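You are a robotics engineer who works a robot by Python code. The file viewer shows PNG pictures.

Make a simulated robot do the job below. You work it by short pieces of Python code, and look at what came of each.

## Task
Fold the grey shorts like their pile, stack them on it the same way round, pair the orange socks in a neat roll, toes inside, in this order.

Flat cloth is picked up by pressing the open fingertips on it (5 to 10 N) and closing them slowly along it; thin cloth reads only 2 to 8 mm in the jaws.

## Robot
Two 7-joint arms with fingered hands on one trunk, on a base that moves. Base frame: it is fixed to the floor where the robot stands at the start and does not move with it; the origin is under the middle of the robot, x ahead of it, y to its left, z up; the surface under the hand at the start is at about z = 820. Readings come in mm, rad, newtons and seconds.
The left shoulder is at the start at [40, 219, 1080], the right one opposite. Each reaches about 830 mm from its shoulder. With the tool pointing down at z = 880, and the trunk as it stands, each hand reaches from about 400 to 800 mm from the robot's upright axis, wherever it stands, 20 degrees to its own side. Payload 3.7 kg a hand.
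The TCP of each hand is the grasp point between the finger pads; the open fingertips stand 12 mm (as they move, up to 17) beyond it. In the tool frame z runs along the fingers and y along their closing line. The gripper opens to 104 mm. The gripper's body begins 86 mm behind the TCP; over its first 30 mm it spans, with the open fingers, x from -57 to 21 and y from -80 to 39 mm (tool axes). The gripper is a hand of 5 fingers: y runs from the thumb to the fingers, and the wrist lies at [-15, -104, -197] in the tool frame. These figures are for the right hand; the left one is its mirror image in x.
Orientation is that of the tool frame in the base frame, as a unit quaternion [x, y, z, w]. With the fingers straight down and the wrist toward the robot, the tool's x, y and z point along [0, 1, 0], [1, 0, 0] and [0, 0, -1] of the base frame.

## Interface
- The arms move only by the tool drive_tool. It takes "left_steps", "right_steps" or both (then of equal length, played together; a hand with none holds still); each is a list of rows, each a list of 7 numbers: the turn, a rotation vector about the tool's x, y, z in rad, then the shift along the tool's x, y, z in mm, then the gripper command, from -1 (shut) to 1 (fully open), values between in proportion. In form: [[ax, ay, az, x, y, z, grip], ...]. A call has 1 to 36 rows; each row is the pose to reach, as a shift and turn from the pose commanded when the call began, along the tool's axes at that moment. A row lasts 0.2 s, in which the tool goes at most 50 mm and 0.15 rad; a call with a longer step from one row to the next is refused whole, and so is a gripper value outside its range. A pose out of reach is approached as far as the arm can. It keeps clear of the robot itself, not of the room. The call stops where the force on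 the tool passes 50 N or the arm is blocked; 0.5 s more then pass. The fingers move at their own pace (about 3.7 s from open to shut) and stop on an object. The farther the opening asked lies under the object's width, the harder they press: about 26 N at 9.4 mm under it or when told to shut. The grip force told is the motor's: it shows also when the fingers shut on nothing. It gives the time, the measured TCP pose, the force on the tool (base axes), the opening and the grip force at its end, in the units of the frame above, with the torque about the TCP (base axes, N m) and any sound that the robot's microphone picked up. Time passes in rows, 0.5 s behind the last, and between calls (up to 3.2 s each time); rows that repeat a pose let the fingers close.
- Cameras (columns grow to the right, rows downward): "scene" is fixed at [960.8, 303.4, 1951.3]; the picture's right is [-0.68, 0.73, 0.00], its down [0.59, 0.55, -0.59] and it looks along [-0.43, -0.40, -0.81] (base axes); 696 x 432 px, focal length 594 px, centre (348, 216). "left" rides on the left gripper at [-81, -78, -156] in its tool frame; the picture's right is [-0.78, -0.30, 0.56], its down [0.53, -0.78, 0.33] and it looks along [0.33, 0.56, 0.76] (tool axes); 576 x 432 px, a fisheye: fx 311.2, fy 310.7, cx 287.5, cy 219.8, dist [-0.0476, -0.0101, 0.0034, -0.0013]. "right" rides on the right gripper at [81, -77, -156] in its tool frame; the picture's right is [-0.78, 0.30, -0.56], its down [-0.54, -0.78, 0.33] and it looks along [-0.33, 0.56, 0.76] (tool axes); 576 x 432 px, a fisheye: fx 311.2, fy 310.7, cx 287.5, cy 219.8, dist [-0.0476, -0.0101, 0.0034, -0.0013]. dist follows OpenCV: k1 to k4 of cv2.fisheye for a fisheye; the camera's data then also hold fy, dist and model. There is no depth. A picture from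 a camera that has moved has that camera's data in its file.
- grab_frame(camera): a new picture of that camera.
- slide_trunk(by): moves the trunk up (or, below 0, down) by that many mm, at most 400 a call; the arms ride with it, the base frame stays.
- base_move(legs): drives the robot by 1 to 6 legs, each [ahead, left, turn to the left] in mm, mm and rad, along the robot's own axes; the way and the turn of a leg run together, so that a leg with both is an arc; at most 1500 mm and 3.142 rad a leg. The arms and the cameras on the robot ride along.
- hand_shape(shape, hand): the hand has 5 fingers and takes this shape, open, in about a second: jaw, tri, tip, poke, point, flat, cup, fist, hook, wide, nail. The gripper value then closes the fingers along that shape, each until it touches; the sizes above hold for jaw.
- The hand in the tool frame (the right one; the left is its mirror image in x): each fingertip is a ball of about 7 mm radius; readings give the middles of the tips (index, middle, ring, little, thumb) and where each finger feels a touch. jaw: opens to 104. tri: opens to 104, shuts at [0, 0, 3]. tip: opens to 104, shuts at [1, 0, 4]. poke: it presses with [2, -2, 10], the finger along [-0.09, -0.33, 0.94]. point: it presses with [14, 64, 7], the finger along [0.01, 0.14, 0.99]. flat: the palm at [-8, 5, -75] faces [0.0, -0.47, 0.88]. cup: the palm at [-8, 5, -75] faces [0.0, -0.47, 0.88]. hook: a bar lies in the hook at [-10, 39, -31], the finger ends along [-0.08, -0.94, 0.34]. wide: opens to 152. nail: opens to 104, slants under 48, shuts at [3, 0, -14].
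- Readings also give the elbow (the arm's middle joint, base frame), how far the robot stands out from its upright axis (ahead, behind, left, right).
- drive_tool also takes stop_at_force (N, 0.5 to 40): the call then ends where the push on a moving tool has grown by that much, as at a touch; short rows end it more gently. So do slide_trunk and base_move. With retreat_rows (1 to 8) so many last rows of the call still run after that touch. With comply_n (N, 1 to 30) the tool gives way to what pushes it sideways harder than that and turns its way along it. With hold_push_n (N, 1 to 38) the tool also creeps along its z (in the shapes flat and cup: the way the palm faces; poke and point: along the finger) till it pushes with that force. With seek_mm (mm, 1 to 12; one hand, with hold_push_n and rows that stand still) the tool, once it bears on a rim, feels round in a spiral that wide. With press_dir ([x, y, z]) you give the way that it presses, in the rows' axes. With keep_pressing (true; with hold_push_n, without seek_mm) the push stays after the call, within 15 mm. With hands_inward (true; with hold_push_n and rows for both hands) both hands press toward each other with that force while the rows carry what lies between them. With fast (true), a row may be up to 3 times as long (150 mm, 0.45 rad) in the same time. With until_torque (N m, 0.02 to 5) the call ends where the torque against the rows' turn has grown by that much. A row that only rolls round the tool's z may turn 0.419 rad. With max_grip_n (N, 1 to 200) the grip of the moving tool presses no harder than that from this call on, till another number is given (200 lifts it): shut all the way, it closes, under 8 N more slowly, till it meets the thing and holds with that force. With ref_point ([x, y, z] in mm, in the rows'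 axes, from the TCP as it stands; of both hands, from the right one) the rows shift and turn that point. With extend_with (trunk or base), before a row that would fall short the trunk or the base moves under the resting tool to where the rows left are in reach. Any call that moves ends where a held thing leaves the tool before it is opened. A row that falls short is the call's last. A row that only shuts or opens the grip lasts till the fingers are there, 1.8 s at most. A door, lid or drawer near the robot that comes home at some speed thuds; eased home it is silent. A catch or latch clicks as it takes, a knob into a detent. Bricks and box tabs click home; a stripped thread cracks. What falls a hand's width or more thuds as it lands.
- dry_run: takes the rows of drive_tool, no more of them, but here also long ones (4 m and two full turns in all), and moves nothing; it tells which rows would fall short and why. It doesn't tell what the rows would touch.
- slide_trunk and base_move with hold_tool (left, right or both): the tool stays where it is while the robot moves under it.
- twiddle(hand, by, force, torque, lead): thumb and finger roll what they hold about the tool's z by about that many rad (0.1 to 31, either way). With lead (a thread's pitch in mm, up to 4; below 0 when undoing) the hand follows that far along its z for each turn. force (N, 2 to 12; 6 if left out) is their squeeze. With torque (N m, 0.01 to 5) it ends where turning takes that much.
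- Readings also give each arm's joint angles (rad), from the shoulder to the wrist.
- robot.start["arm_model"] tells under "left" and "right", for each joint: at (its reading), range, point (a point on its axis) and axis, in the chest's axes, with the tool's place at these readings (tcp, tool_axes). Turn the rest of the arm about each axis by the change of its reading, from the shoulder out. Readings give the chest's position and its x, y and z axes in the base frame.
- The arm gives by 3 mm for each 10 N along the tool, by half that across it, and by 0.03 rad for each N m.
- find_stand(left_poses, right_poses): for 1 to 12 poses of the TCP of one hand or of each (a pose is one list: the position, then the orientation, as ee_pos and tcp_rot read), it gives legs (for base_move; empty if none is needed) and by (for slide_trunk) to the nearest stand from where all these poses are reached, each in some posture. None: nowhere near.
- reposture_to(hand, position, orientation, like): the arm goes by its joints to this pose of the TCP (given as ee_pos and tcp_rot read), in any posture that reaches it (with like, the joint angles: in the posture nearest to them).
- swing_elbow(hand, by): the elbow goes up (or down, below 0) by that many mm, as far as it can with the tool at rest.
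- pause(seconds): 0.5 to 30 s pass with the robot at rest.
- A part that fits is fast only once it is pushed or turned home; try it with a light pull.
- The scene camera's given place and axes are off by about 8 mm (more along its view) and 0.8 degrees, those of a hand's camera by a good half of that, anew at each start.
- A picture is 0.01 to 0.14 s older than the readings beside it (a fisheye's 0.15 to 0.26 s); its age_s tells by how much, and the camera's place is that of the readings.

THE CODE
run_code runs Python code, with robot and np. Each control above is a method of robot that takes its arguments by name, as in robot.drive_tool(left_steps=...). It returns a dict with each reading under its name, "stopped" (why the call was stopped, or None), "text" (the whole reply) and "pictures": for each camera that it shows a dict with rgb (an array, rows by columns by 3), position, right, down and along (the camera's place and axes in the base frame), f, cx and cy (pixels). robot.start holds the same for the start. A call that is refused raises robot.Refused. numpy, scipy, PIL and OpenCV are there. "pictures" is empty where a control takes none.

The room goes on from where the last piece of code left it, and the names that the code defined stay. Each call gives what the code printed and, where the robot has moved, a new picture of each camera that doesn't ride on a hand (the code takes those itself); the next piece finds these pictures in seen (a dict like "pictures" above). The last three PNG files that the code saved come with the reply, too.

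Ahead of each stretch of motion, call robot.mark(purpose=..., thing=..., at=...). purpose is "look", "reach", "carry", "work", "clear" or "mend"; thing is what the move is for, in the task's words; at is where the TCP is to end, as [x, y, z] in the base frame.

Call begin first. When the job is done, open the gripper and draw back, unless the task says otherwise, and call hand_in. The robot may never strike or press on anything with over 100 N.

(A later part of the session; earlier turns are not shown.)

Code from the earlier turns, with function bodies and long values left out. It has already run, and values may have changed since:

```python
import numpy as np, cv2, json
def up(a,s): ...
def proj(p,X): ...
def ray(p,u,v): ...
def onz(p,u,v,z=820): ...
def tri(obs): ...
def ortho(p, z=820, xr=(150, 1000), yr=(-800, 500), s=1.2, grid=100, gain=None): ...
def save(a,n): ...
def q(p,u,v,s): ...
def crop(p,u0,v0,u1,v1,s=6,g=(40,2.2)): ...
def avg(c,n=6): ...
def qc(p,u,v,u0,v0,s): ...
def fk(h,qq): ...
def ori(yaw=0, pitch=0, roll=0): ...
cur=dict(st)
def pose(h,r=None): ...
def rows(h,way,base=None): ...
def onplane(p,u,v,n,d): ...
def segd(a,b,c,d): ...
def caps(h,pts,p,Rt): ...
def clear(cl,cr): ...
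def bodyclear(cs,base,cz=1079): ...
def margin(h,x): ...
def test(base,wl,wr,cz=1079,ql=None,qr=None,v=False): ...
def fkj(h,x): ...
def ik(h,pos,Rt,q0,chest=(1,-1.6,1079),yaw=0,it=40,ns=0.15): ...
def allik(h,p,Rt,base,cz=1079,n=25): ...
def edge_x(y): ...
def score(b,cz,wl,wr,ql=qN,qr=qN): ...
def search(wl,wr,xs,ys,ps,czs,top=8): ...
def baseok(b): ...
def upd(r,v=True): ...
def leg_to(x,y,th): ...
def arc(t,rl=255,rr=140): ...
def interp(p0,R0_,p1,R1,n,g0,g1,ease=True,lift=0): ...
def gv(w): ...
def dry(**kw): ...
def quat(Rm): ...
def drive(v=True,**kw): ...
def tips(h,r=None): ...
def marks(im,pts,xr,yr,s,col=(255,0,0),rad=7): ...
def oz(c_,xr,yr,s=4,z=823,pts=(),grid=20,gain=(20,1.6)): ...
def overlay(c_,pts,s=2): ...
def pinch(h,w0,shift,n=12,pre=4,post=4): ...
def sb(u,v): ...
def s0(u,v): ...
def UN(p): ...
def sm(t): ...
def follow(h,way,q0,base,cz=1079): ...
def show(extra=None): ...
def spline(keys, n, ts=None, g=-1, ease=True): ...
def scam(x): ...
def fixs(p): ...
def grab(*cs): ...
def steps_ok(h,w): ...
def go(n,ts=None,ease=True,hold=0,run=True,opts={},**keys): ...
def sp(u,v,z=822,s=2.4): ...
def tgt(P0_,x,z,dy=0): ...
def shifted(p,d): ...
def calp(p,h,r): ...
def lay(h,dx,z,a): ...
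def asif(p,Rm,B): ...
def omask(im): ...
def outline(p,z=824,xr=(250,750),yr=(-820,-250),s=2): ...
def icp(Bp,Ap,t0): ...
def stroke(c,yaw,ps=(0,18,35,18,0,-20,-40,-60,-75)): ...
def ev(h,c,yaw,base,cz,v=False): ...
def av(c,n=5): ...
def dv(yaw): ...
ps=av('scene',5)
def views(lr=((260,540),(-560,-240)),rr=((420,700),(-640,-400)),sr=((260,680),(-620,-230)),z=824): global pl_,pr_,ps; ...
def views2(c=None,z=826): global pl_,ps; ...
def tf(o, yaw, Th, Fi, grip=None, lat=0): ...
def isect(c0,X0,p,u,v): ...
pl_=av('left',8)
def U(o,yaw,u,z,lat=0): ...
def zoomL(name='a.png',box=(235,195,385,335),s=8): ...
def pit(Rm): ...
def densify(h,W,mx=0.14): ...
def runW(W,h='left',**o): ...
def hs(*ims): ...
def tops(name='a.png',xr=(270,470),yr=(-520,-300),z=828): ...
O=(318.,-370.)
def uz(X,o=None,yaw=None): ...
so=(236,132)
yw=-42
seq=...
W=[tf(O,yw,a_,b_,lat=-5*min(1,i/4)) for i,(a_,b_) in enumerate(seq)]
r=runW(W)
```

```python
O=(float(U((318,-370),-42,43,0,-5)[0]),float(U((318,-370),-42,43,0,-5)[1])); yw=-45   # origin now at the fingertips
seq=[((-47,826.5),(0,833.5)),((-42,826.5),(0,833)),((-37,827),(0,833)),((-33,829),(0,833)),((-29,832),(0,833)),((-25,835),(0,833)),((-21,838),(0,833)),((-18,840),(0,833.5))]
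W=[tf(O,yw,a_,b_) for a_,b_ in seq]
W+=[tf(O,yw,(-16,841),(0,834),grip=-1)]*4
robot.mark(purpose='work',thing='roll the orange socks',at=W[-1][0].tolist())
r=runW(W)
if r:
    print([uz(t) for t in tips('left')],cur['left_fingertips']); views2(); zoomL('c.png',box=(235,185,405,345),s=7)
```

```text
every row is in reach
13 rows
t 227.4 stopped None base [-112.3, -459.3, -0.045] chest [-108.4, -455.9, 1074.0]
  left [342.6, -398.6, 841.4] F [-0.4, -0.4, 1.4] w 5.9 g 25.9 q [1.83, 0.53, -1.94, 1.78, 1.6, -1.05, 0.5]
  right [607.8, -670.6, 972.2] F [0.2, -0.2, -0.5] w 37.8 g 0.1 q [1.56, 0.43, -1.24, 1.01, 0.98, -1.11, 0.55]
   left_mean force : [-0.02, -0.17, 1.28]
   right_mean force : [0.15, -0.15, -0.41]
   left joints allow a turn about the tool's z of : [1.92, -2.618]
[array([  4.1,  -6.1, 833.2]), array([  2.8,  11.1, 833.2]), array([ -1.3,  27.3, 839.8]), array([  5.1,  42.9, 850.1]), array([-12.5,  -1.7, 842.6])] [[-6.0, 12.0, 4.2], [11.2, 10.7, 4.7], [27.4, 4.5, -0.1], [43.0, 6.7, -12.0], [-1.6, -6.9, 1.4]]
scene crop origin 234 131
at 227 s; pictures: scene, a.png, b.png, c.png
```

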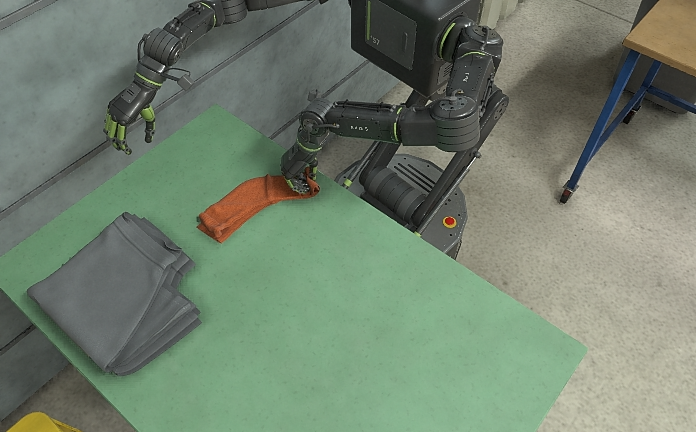

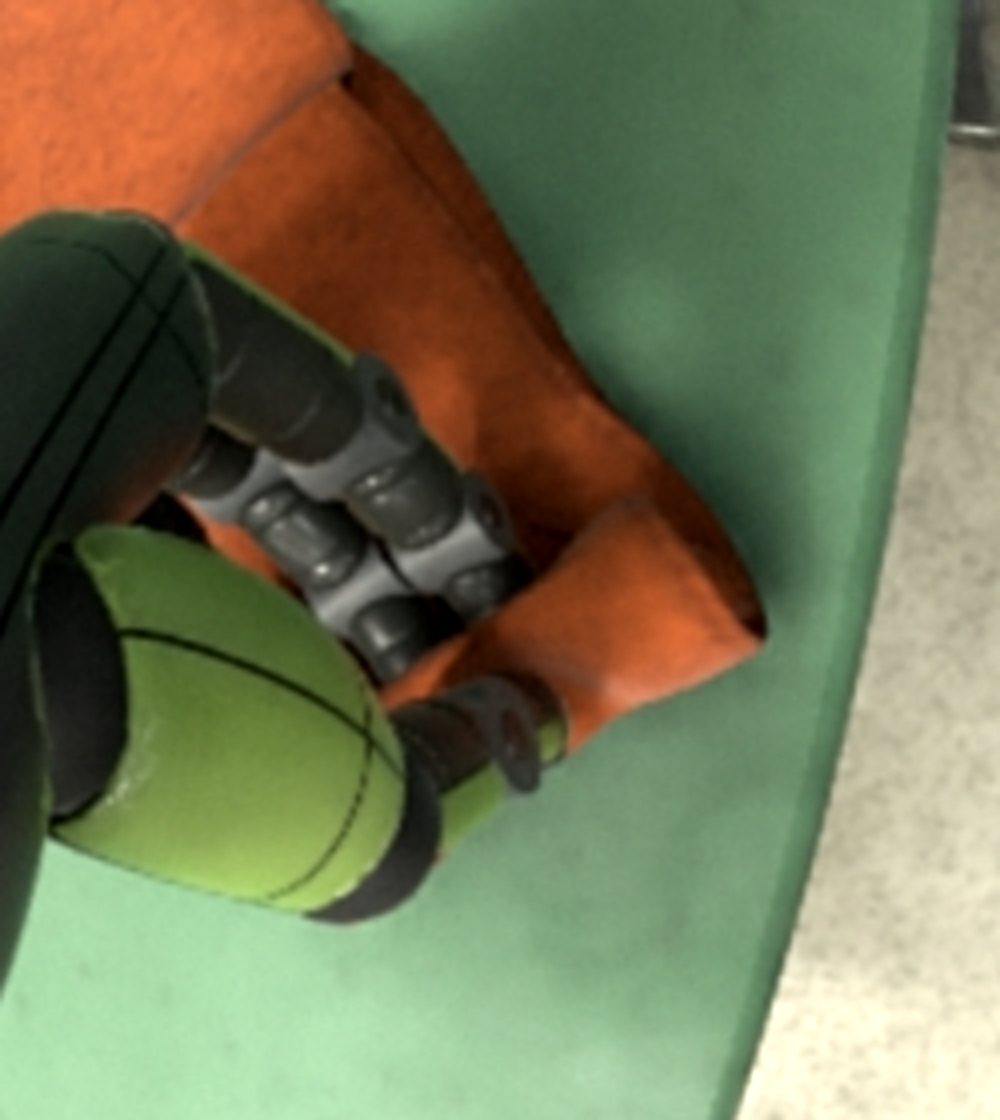

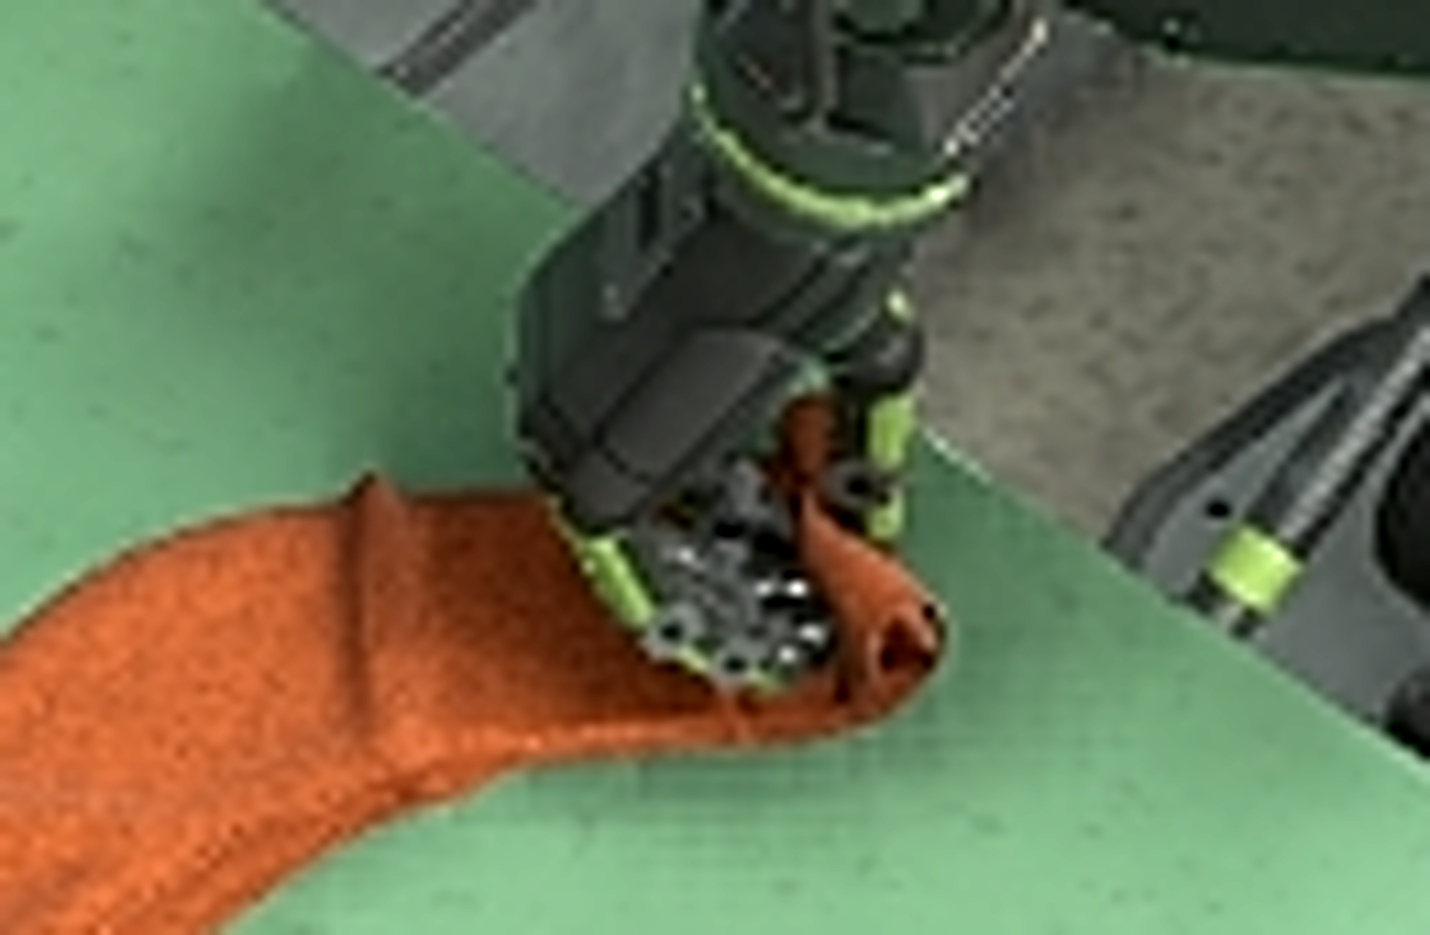

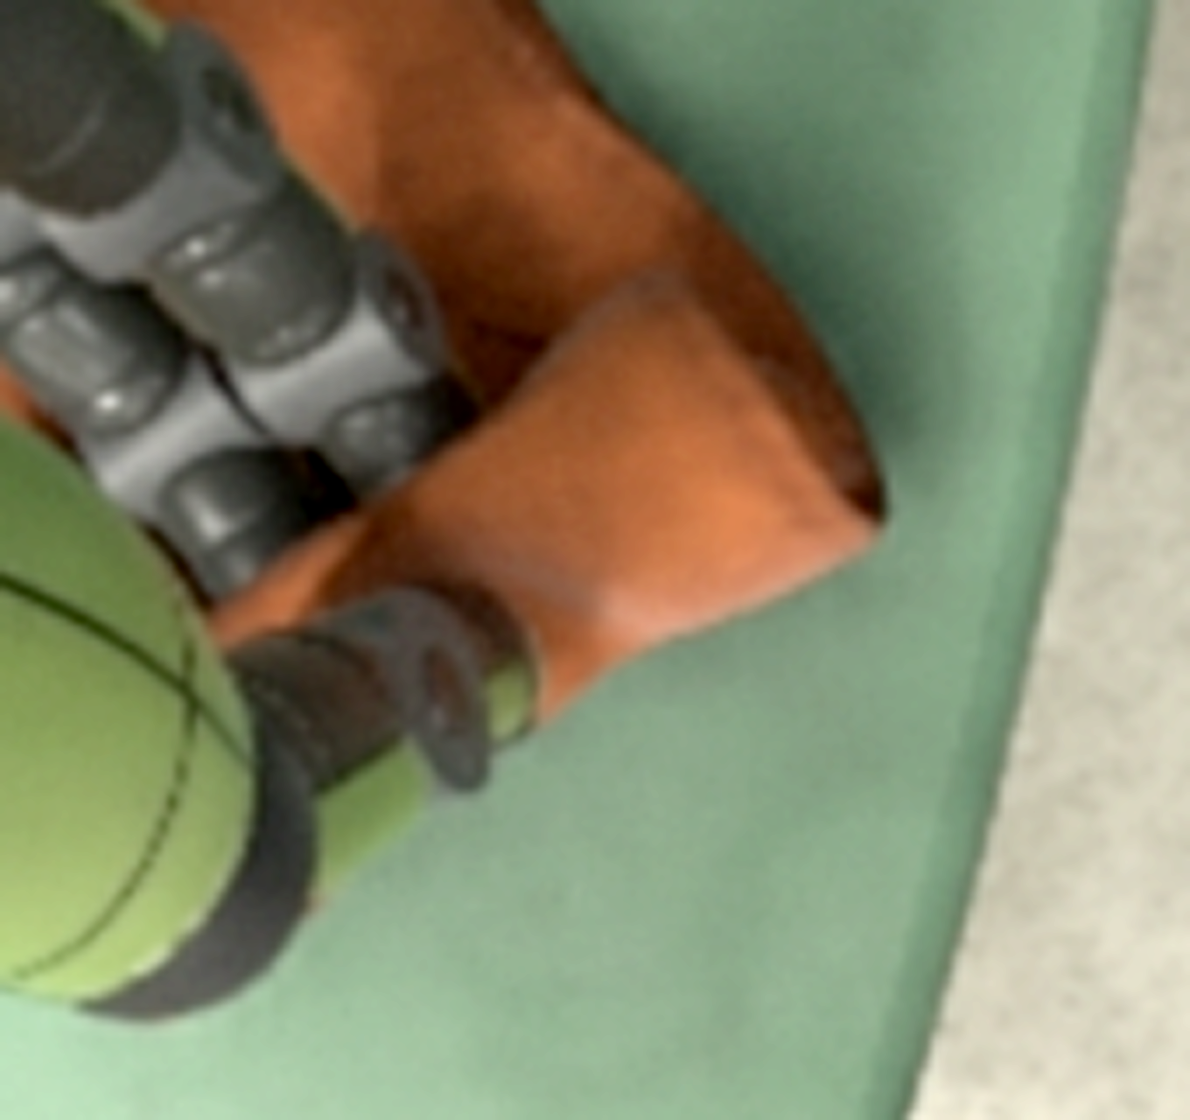

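```python
W=[(U(O,yw,1,845),ori(yw,-29,0),-1),(U(O,yw,6,848),ori(yw,-37,0),-1),(U(O,yw,12,850),ori(yw,-44,0),-1),(U(O,yw,18,850),ori(yw,-51,0),-1),(U(O,yw,23,848),ori(yw,-57,0),-1),(U(O,yw,25,847),ori(yw,-58,0),-1)]
seq=[((19,851),(31,837)),((19,851),(36,837)),((19,851),(42,838)),((19,850),(49,839)),((19,850),(56,843)),((18,854),(61,853)),((14,860),(61,864)),((6,864),(55,868)),((-6,862),(46,866))]
W+=[tf(O,yw,a_,b_) for a_,b_ in seq]
robot.mark(purpose='work',thing='roll the orange socks',at=W[-1][0].tolist())
r=runW(W)
if r:
    print([uz(t) for t in tips('left')],cur['left_fingertips']); views2(); tops('c.png',z=833)
```

```text
every row is in reach
22 rows
t 232.3 stopped None base [-112.3, -459.3, -0.045] chest [-108.4, -455.2, 1074.5]
  left [360.7, -415.3, 867.4] F [-0.1, -0.2, -0.2] w 35.1 g 0.0 q [1.77, 0.75, -1.89, 2.05, 1.08, -0.75, 0.82]
  right [607.9, -669.9, 972.3] F [0.4, 0.1, 0.0] w 37.8 g 0.1 q [1.55, 0.43, -1.24, 1.01, 0.98, -1.11, 0.55]
   left joints allow a turn about the tool's z of : [3.316, -2.443]
[array([ 45.1,  -5.7, 865.6]), array([ 45.9,  12. , 866.3]), array([ 44.8,  28.9, 870.2]), array([ 46.1,  44. , 883.5]), array([ -7.7,   0.6, 860.8])] [[-6.8, 25.7, 4.4], [10.9, 26.7, 3.9], [27.9, 26.1, 0.0], [43.0, 28.8, -13.0], [-0.2, -27.3, 3.8]]
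scene crop origin 224 131
at 232 s; pictures: scene, a.png, b.png, c.png
```

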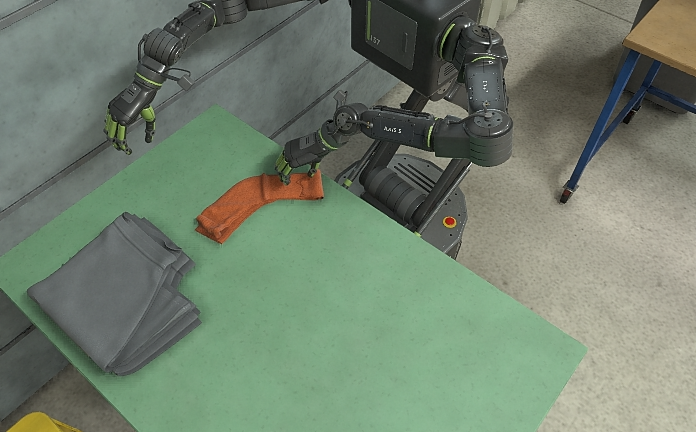

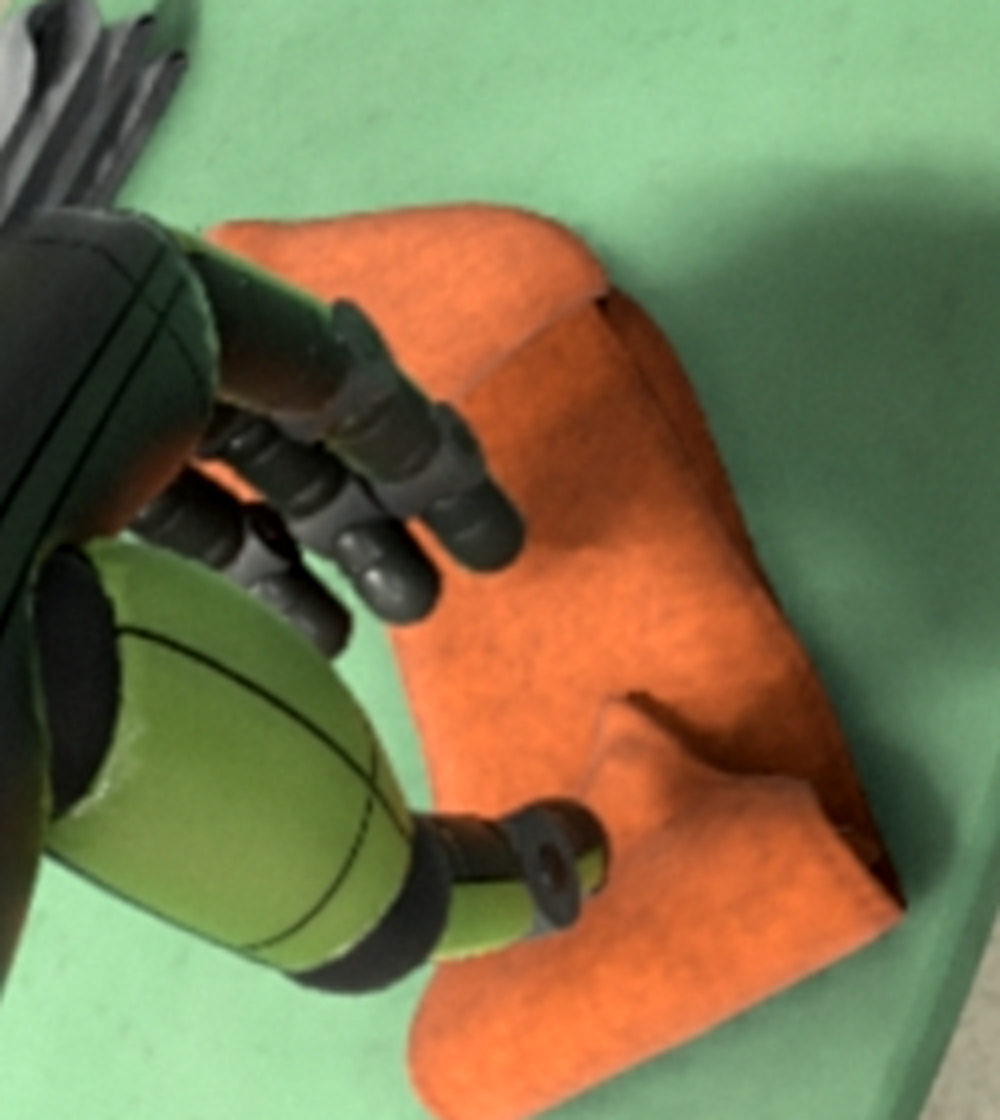

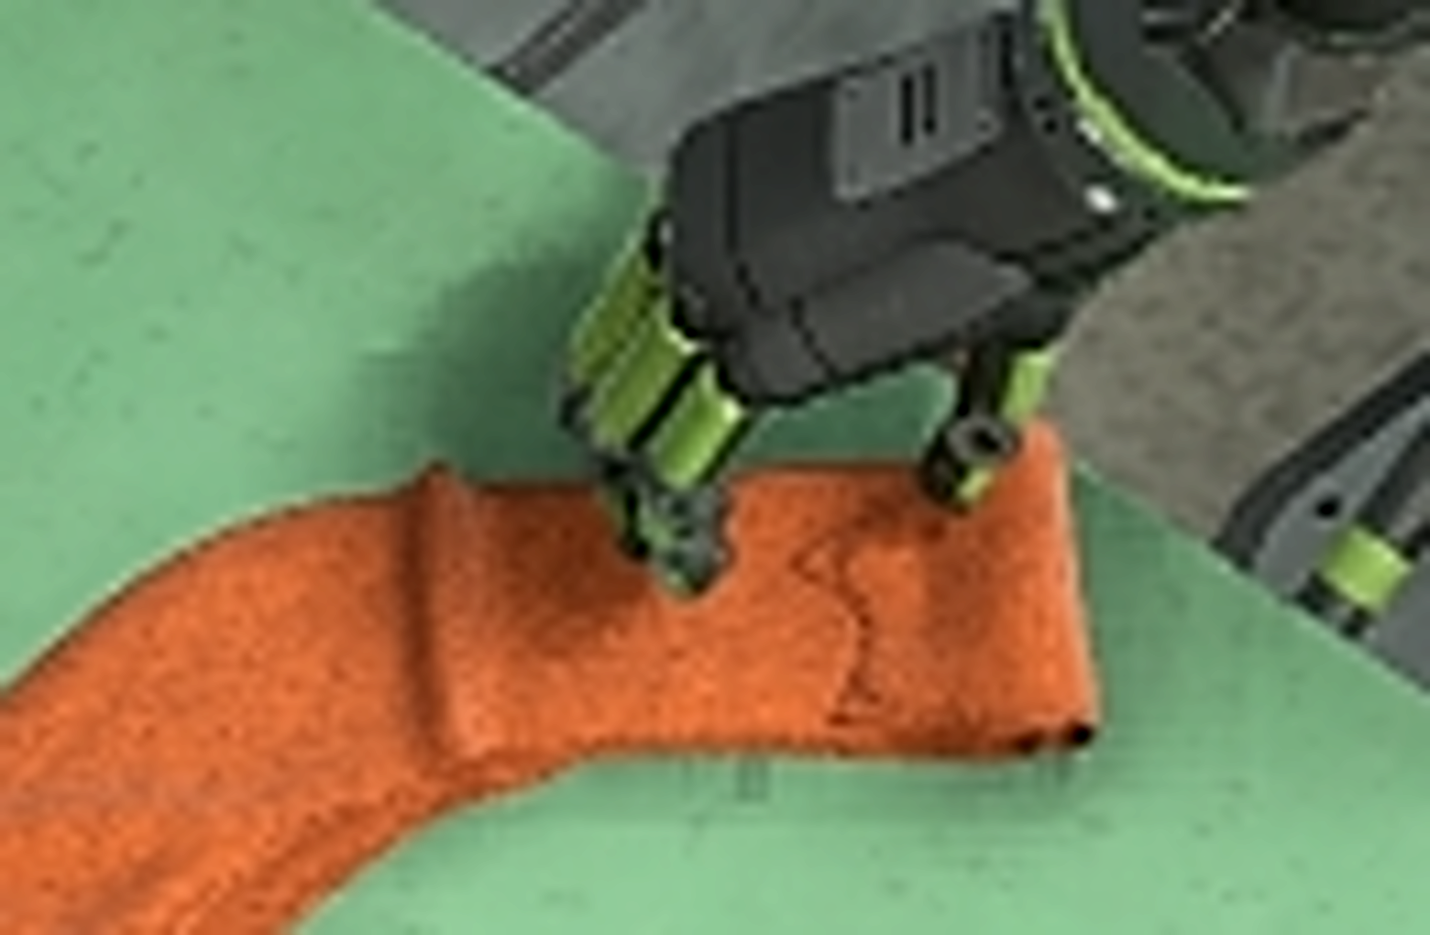

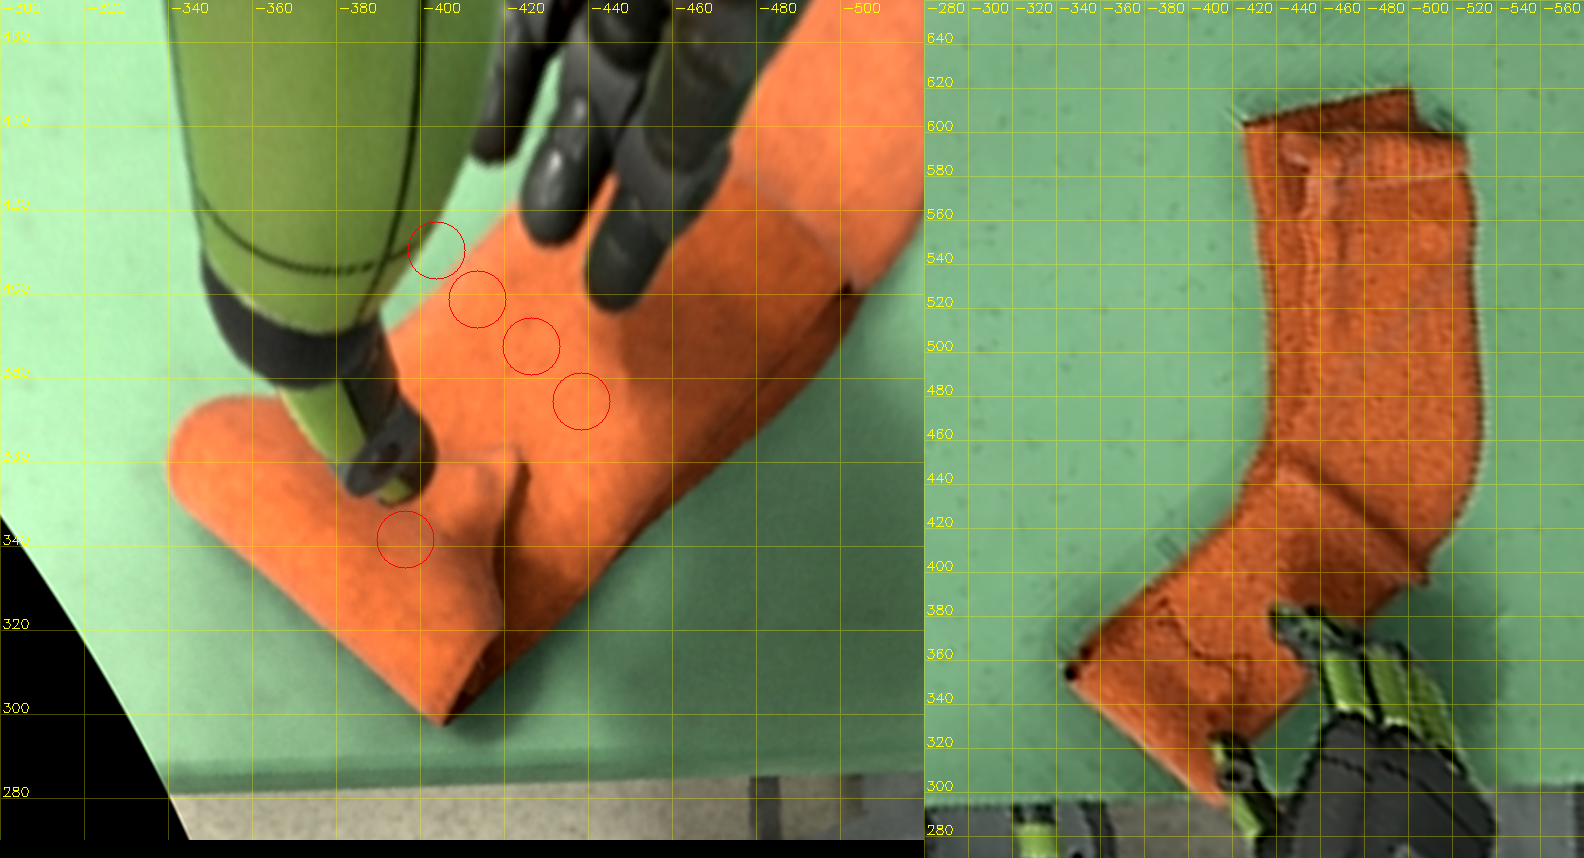

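```python
yw=-47
O=(float(U(O,-45,0,0,0)[0])+1,float(U(O,-45,0,0,0)[1])+1)
def grasp(O,yw,ur,uf,zf,rise=14,lat=0,pre=()):
    # ur: rear edge of the packet, uf/zf: fingertip centre when pressing
    s=list(pre)+[((ur-14,833),(uf,zf+7)),((ur-12,826.5),(uf,zf+0.5))]
    u0=ur-7; u1=uf-18
    for t in np.linspace(0,1,int(max(5,(u1-u0)/4.5))+1):
        s.append(((u0+(u1-u0)*t,826.5+rise*max(0,(t-0.22)/0.78)),(uf,zf)))
    W=[tf(O,yw,a_,b_,lat=lat) for a_,b_ in s]
    return W+[tf(O,yw,(uf-16,827.5+rise),(uf,zf+1),grip=-1,lat=lat)]*3
W=grasp(O,yw,-32,-2,833.5,pre=[((-26,860),(26,862)),((-42,853),(8,853))])
robot.mark(purpose='work',thing='roll the orange socks',at=W[-1][0].tolist())
r=runW(W)
if r:
    print([uz(t) for t in tips('left')],cur['left_fingertips']); views2()
```

```text
every row is in reach
16 rows
t 236.7 stopped None base [-112.3, -459.3, -0.045] chest [-108.4, -455.6, 1073.7]
  left [341.6, -394.8, 841.1] F [-0.1, -0.3, 0.7] w 3.2 g 26.1 q [1.84, 0.54, -1.96, 1.79, 1.62, -1.02, 0.46]
  right [607.9, -670.4, 972.2] F [0.0, 0.2, -0.7] w 37.8 g 0.1 q [1.56, 0.43, -1.24, 1.01, 0.98, -1.11, 0.55]
   left_mean force : [0.05, -0.1, 0.36]
   right_mean force : [-0.06, 0.2, -0.64]
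   left joints allow a turn about the tool's z of : [1.92, -2.793]
[array([  0.8,  -0.8, 833.4]), array([ -0.6,  11. , 834.5]), array([ -6.1,  27.8, 838.6]), array([  1.1,  42.7, 850. ]), array([-14. ,   0.7, 841.4])] [[-0.9, 11.9, 3.8], [10.9, 10.1, 3.2], [27.7, 3.5, 1.1], [42.5, 6.2, -12.2], [0.5, -4.8, 1.5]]
scene crop origin 235 131
at 237 s; pictures: scene, a.png, b.png
```

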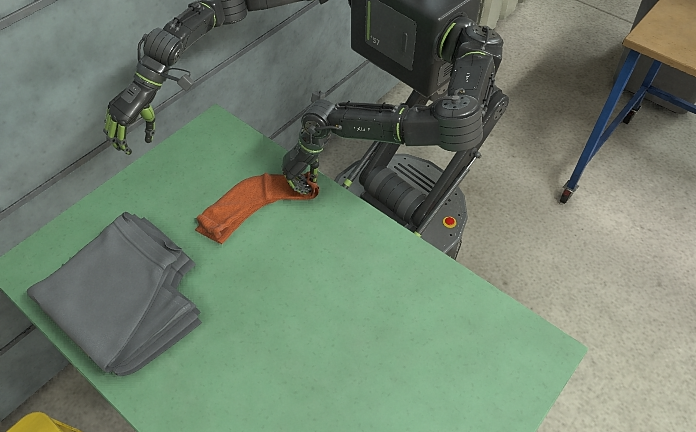

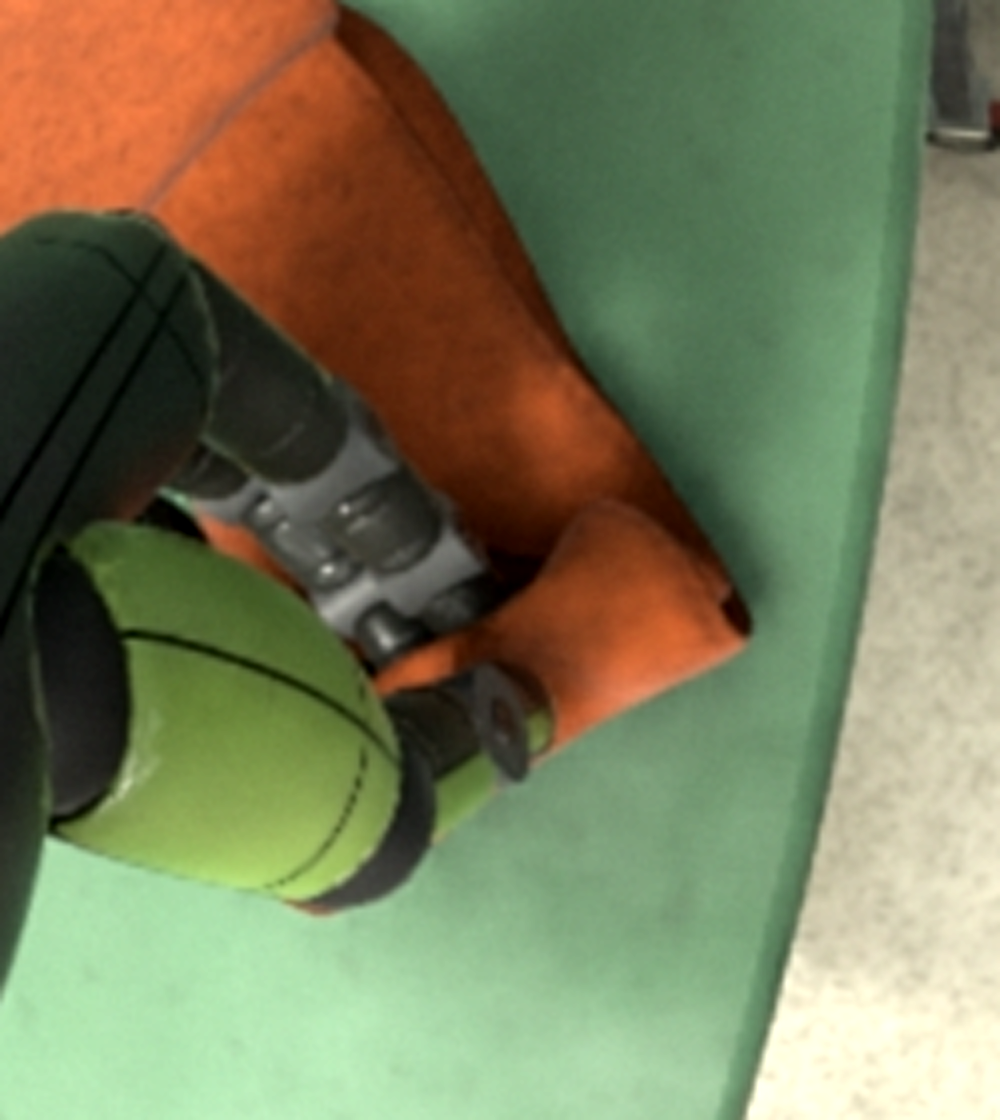

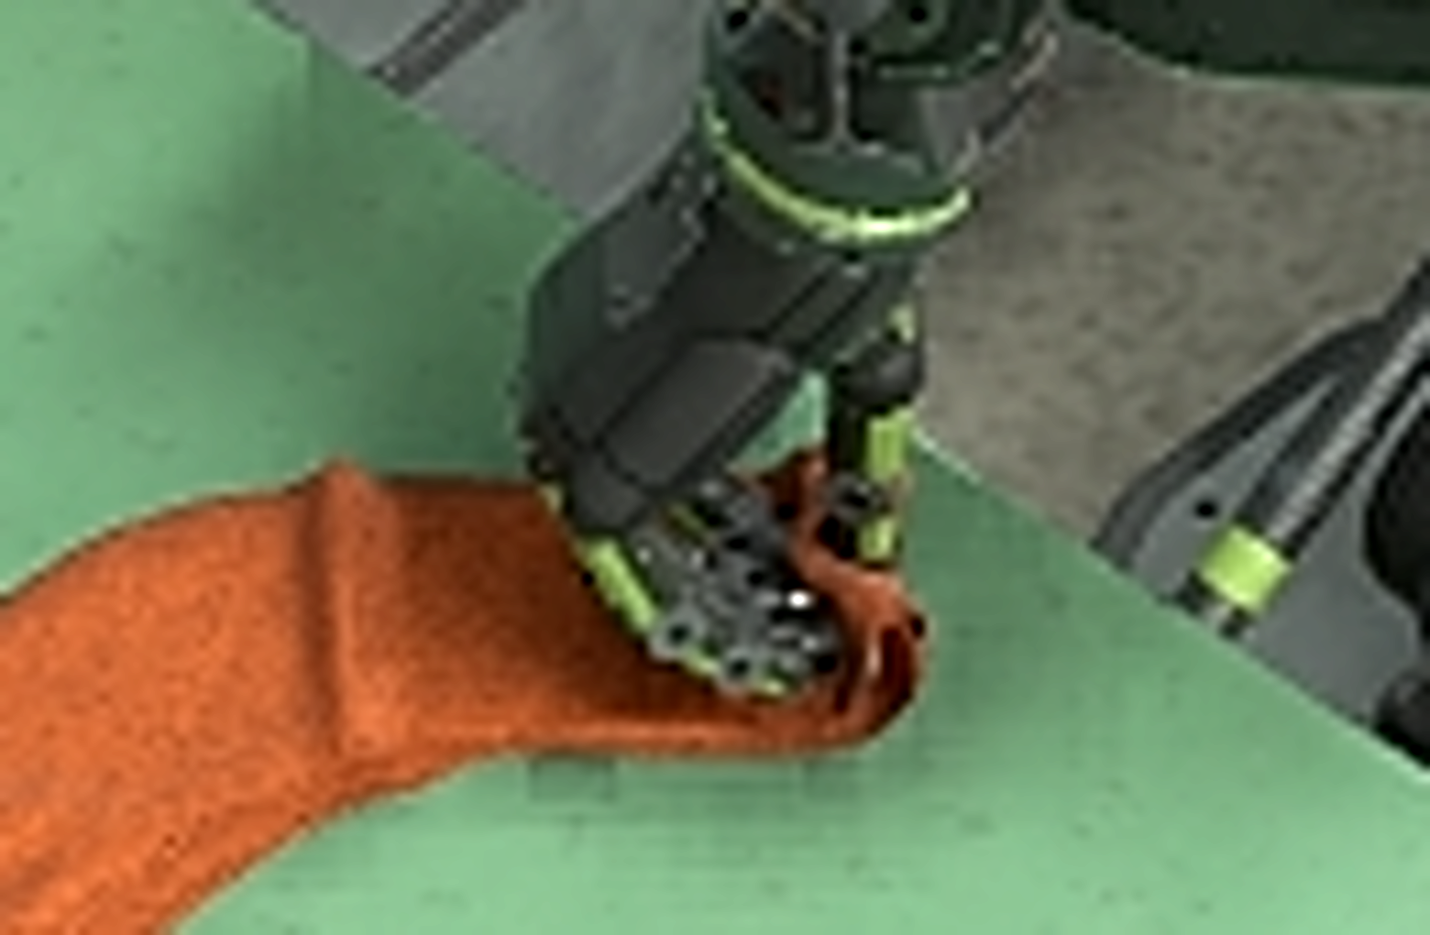

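```python
robot.mark(purpose='work',thing='roll the orange socks',at=U(O,yw,58,851).tolist())
r=go(12,ts=[0,.3,.55,.8,1],left=[(U(O,yw,0,868),ori(yw,-34,0)),(U(O,yw,20,880),ori(yw,-48,0)),(U(O,yw,45,868),ori(yw,-57,0)),(U(O,yw,60,851),ori(yw,-59,0))])
if r:
    print([uz(t) for t in tips('left')],cur['left_fingertips']); views2(c=U(O,yw,35,0)); zoomL('c.png',box=(235,185,405,345),s=7)
```

```text
every row is in reach
t 240.0 stopped None base [-112.3, -459.3, -0.045] chest [-108.1, -457.2, 1074.7]
  left [389.8, -446.9, 850.0] F [-0.4, -0.2, 1.1] w 3.0 g 25.9 q [1.58, -0.31, -2.02, 0.31, 1.93, -1.83, -0.2]
  right [607.8, -671.2, 972.3] F [0.2, 0.5, -0.2] w 37.8 g 0.0 q [1.55, 0.44, -1.24, 1.01, 0.97, -1.11, 0.55]
   left joints allow a turn about the tool's z of : [0.0, -0.873]
[array([ 63.8,  -0.6, 838.6]), array([ 64.7,  12.4, 840.3]), array([ 62.3,  27.5, 846.7]), array([ 74.6,  42.1, 851.9]), array([ 58.8,  -1.3, 853.4])] [[-0.5, 10.8, 4.2], [12.5, 9.8, 2.7], [27.6, 3.1, 1.6], [42.3, 4.9, -11.6], [-1.2, -4.5, 1.0]]
scene crop origin 217 131
at 240 s; pictures: scene, a.png, b.png, c.png
```

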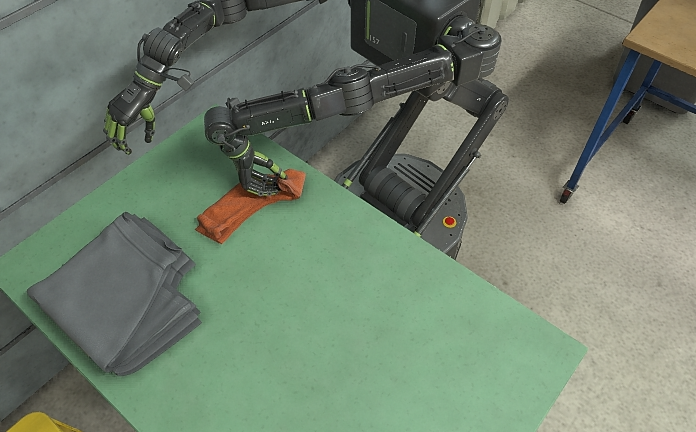

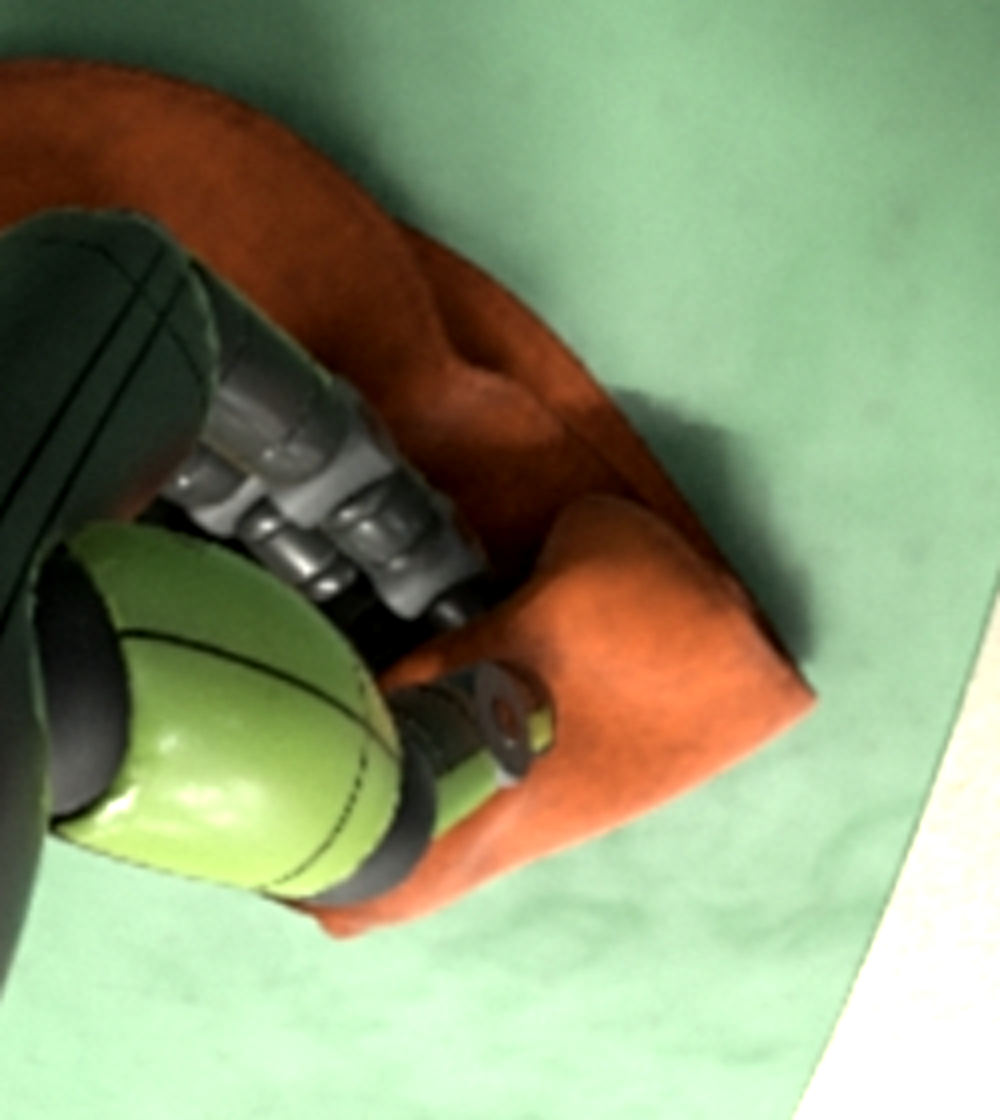

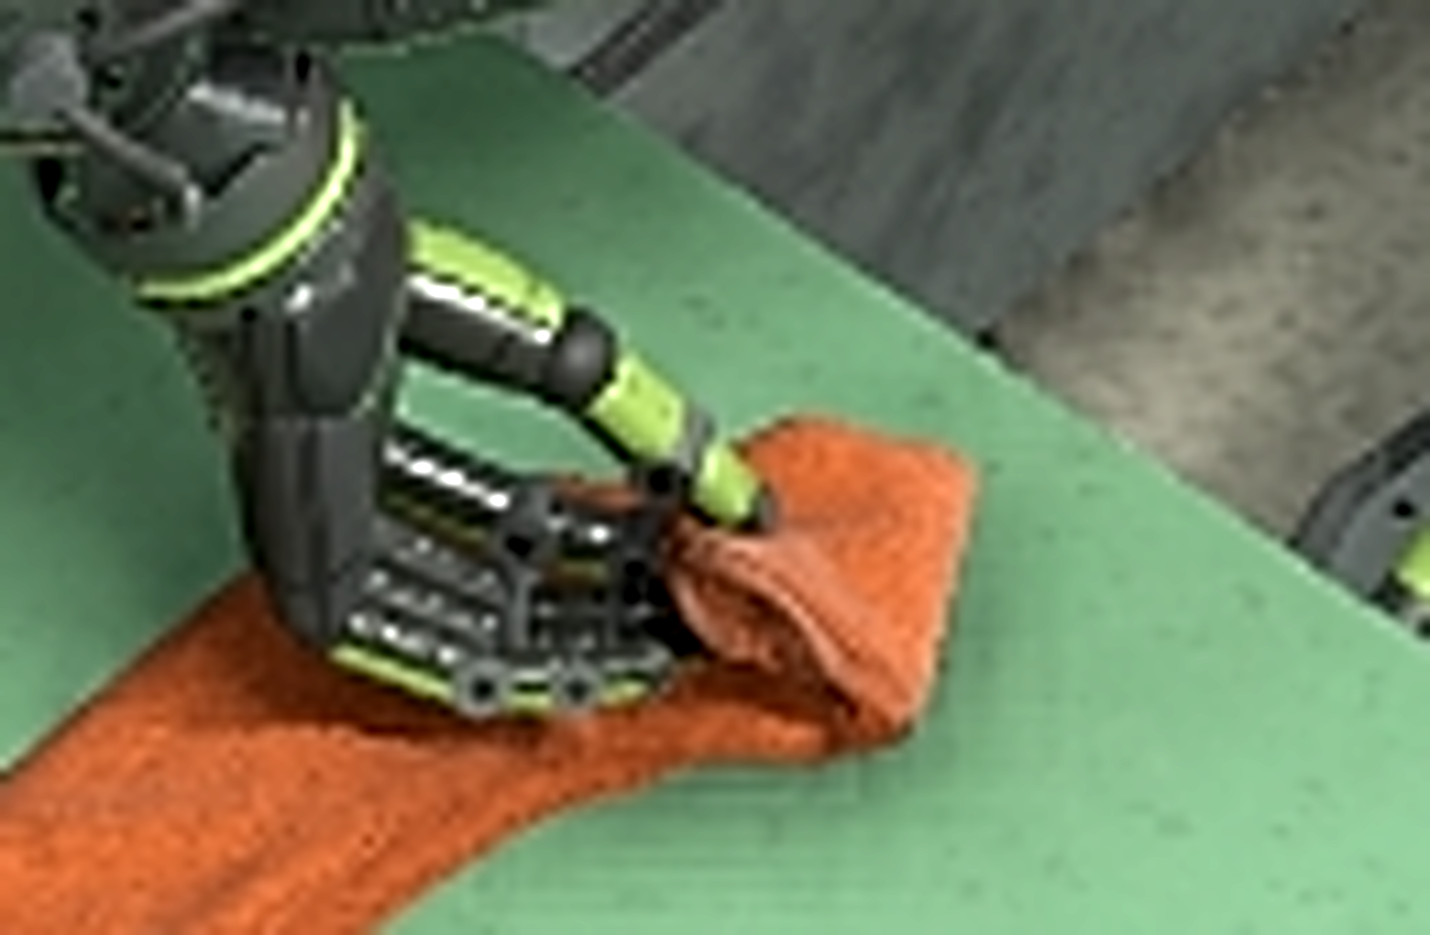

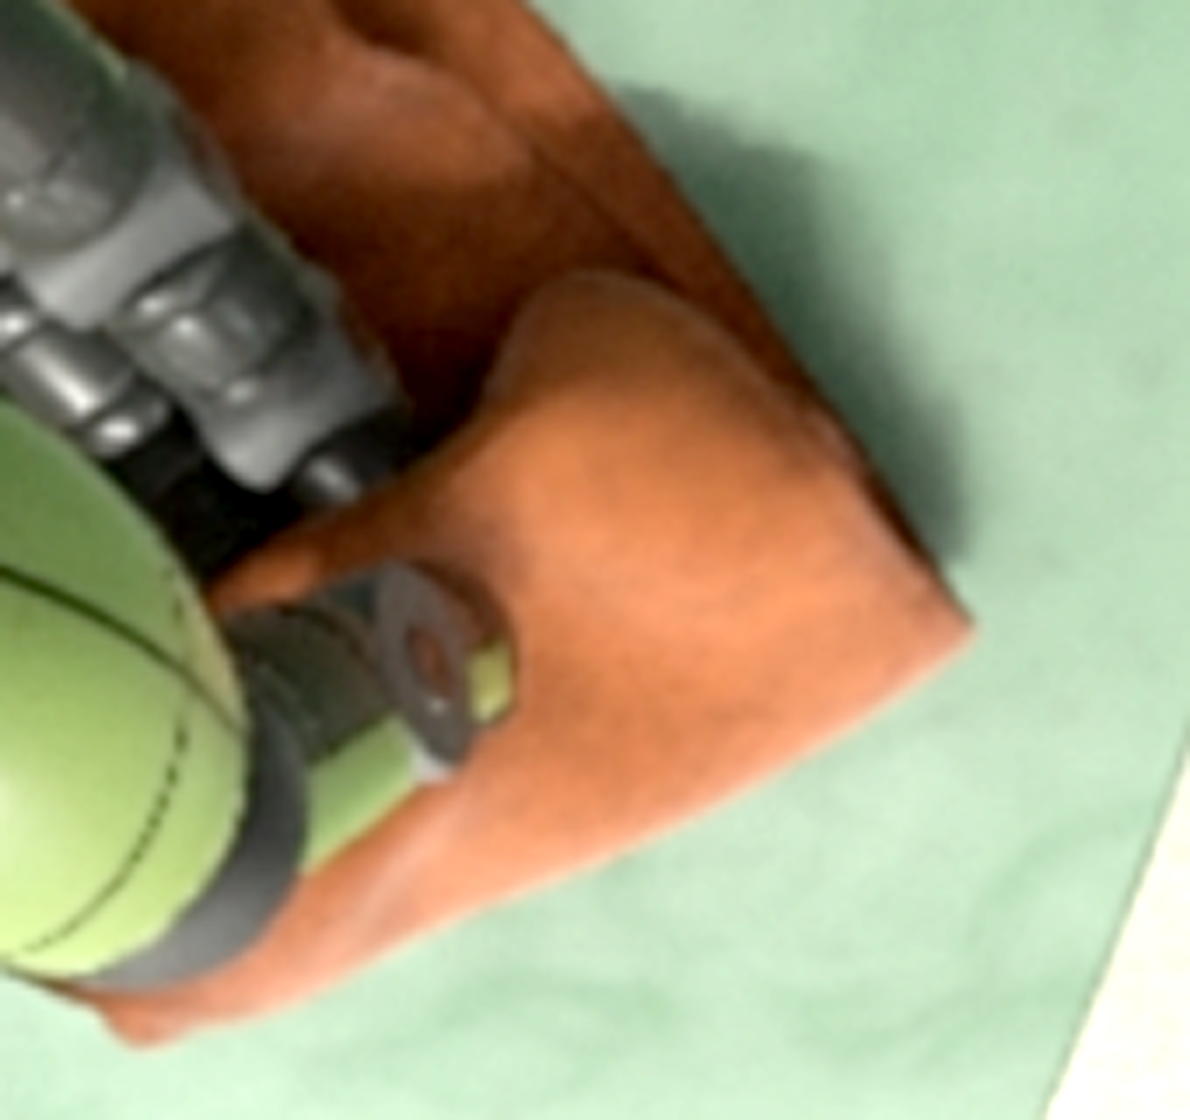

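```python
seq=[((57,853),(68,839)),((56,852),(73,839)),((55,850),(79,839)),((54,848),(86,840)),((54,847),(92,845)),((54,849),(95,855)),((50,860),(93,867)),((40,868),(86,873)),((26,870),(76,873))]
W=[tf(O,yw,a_,b_) for a_,b_ in seq]
robot.mark(purpose='work',thing='roll the orange socks',at=W[-1][0].tolist())
r=runW(W)
if r:
    print([uz(t) for t in tips('left')],cur['left_fingertips']); views2(); tops('c.png',xr=(300,500),yr=(-560,-340),z=833)
```

```text
every row is in reach
15 rows
t 244.0 stopped None base [-112.3, -459.3, -0.045] chest [-108.4, -455.4, 1072.2]
  left [380.1, -438.3, 875.4] F [0.2, -0.2, 0.0] w 36.2 g 0.0 q [1.58, 0.69, -1.61, 1.93, 1.17, -0.9, 0.61]
  right [607.9, -669.9, 972.2] F [-0.1, 0.2, -0.7] w 37.8 g 0.0 q [1.56, 0.43, -1.24, 1.01, 0.98, -1.12, 0.55]
   left joints allow a turn about the tool's z of : [3.142, -2.618]
[array([ 73.9,  -6.8, 873.3]), array([ 74.2,   9.4, 874. ]), array([ 74.9,  26. , 876.5]), array([ 75.3,  42. , 889.4]), array([ 24.3,   0. , 871.4])] [[-5.4, 24.6, 4.2], [10.8, 24.9, 3.6], [27.4, 25.7, 1.2], [43.4, 27.2, -11.6], [1.3, -25.0, 1.9]]
scene crop origin 211 131
at 244 s; pictures: scene, a.png, b.png, c.png
```

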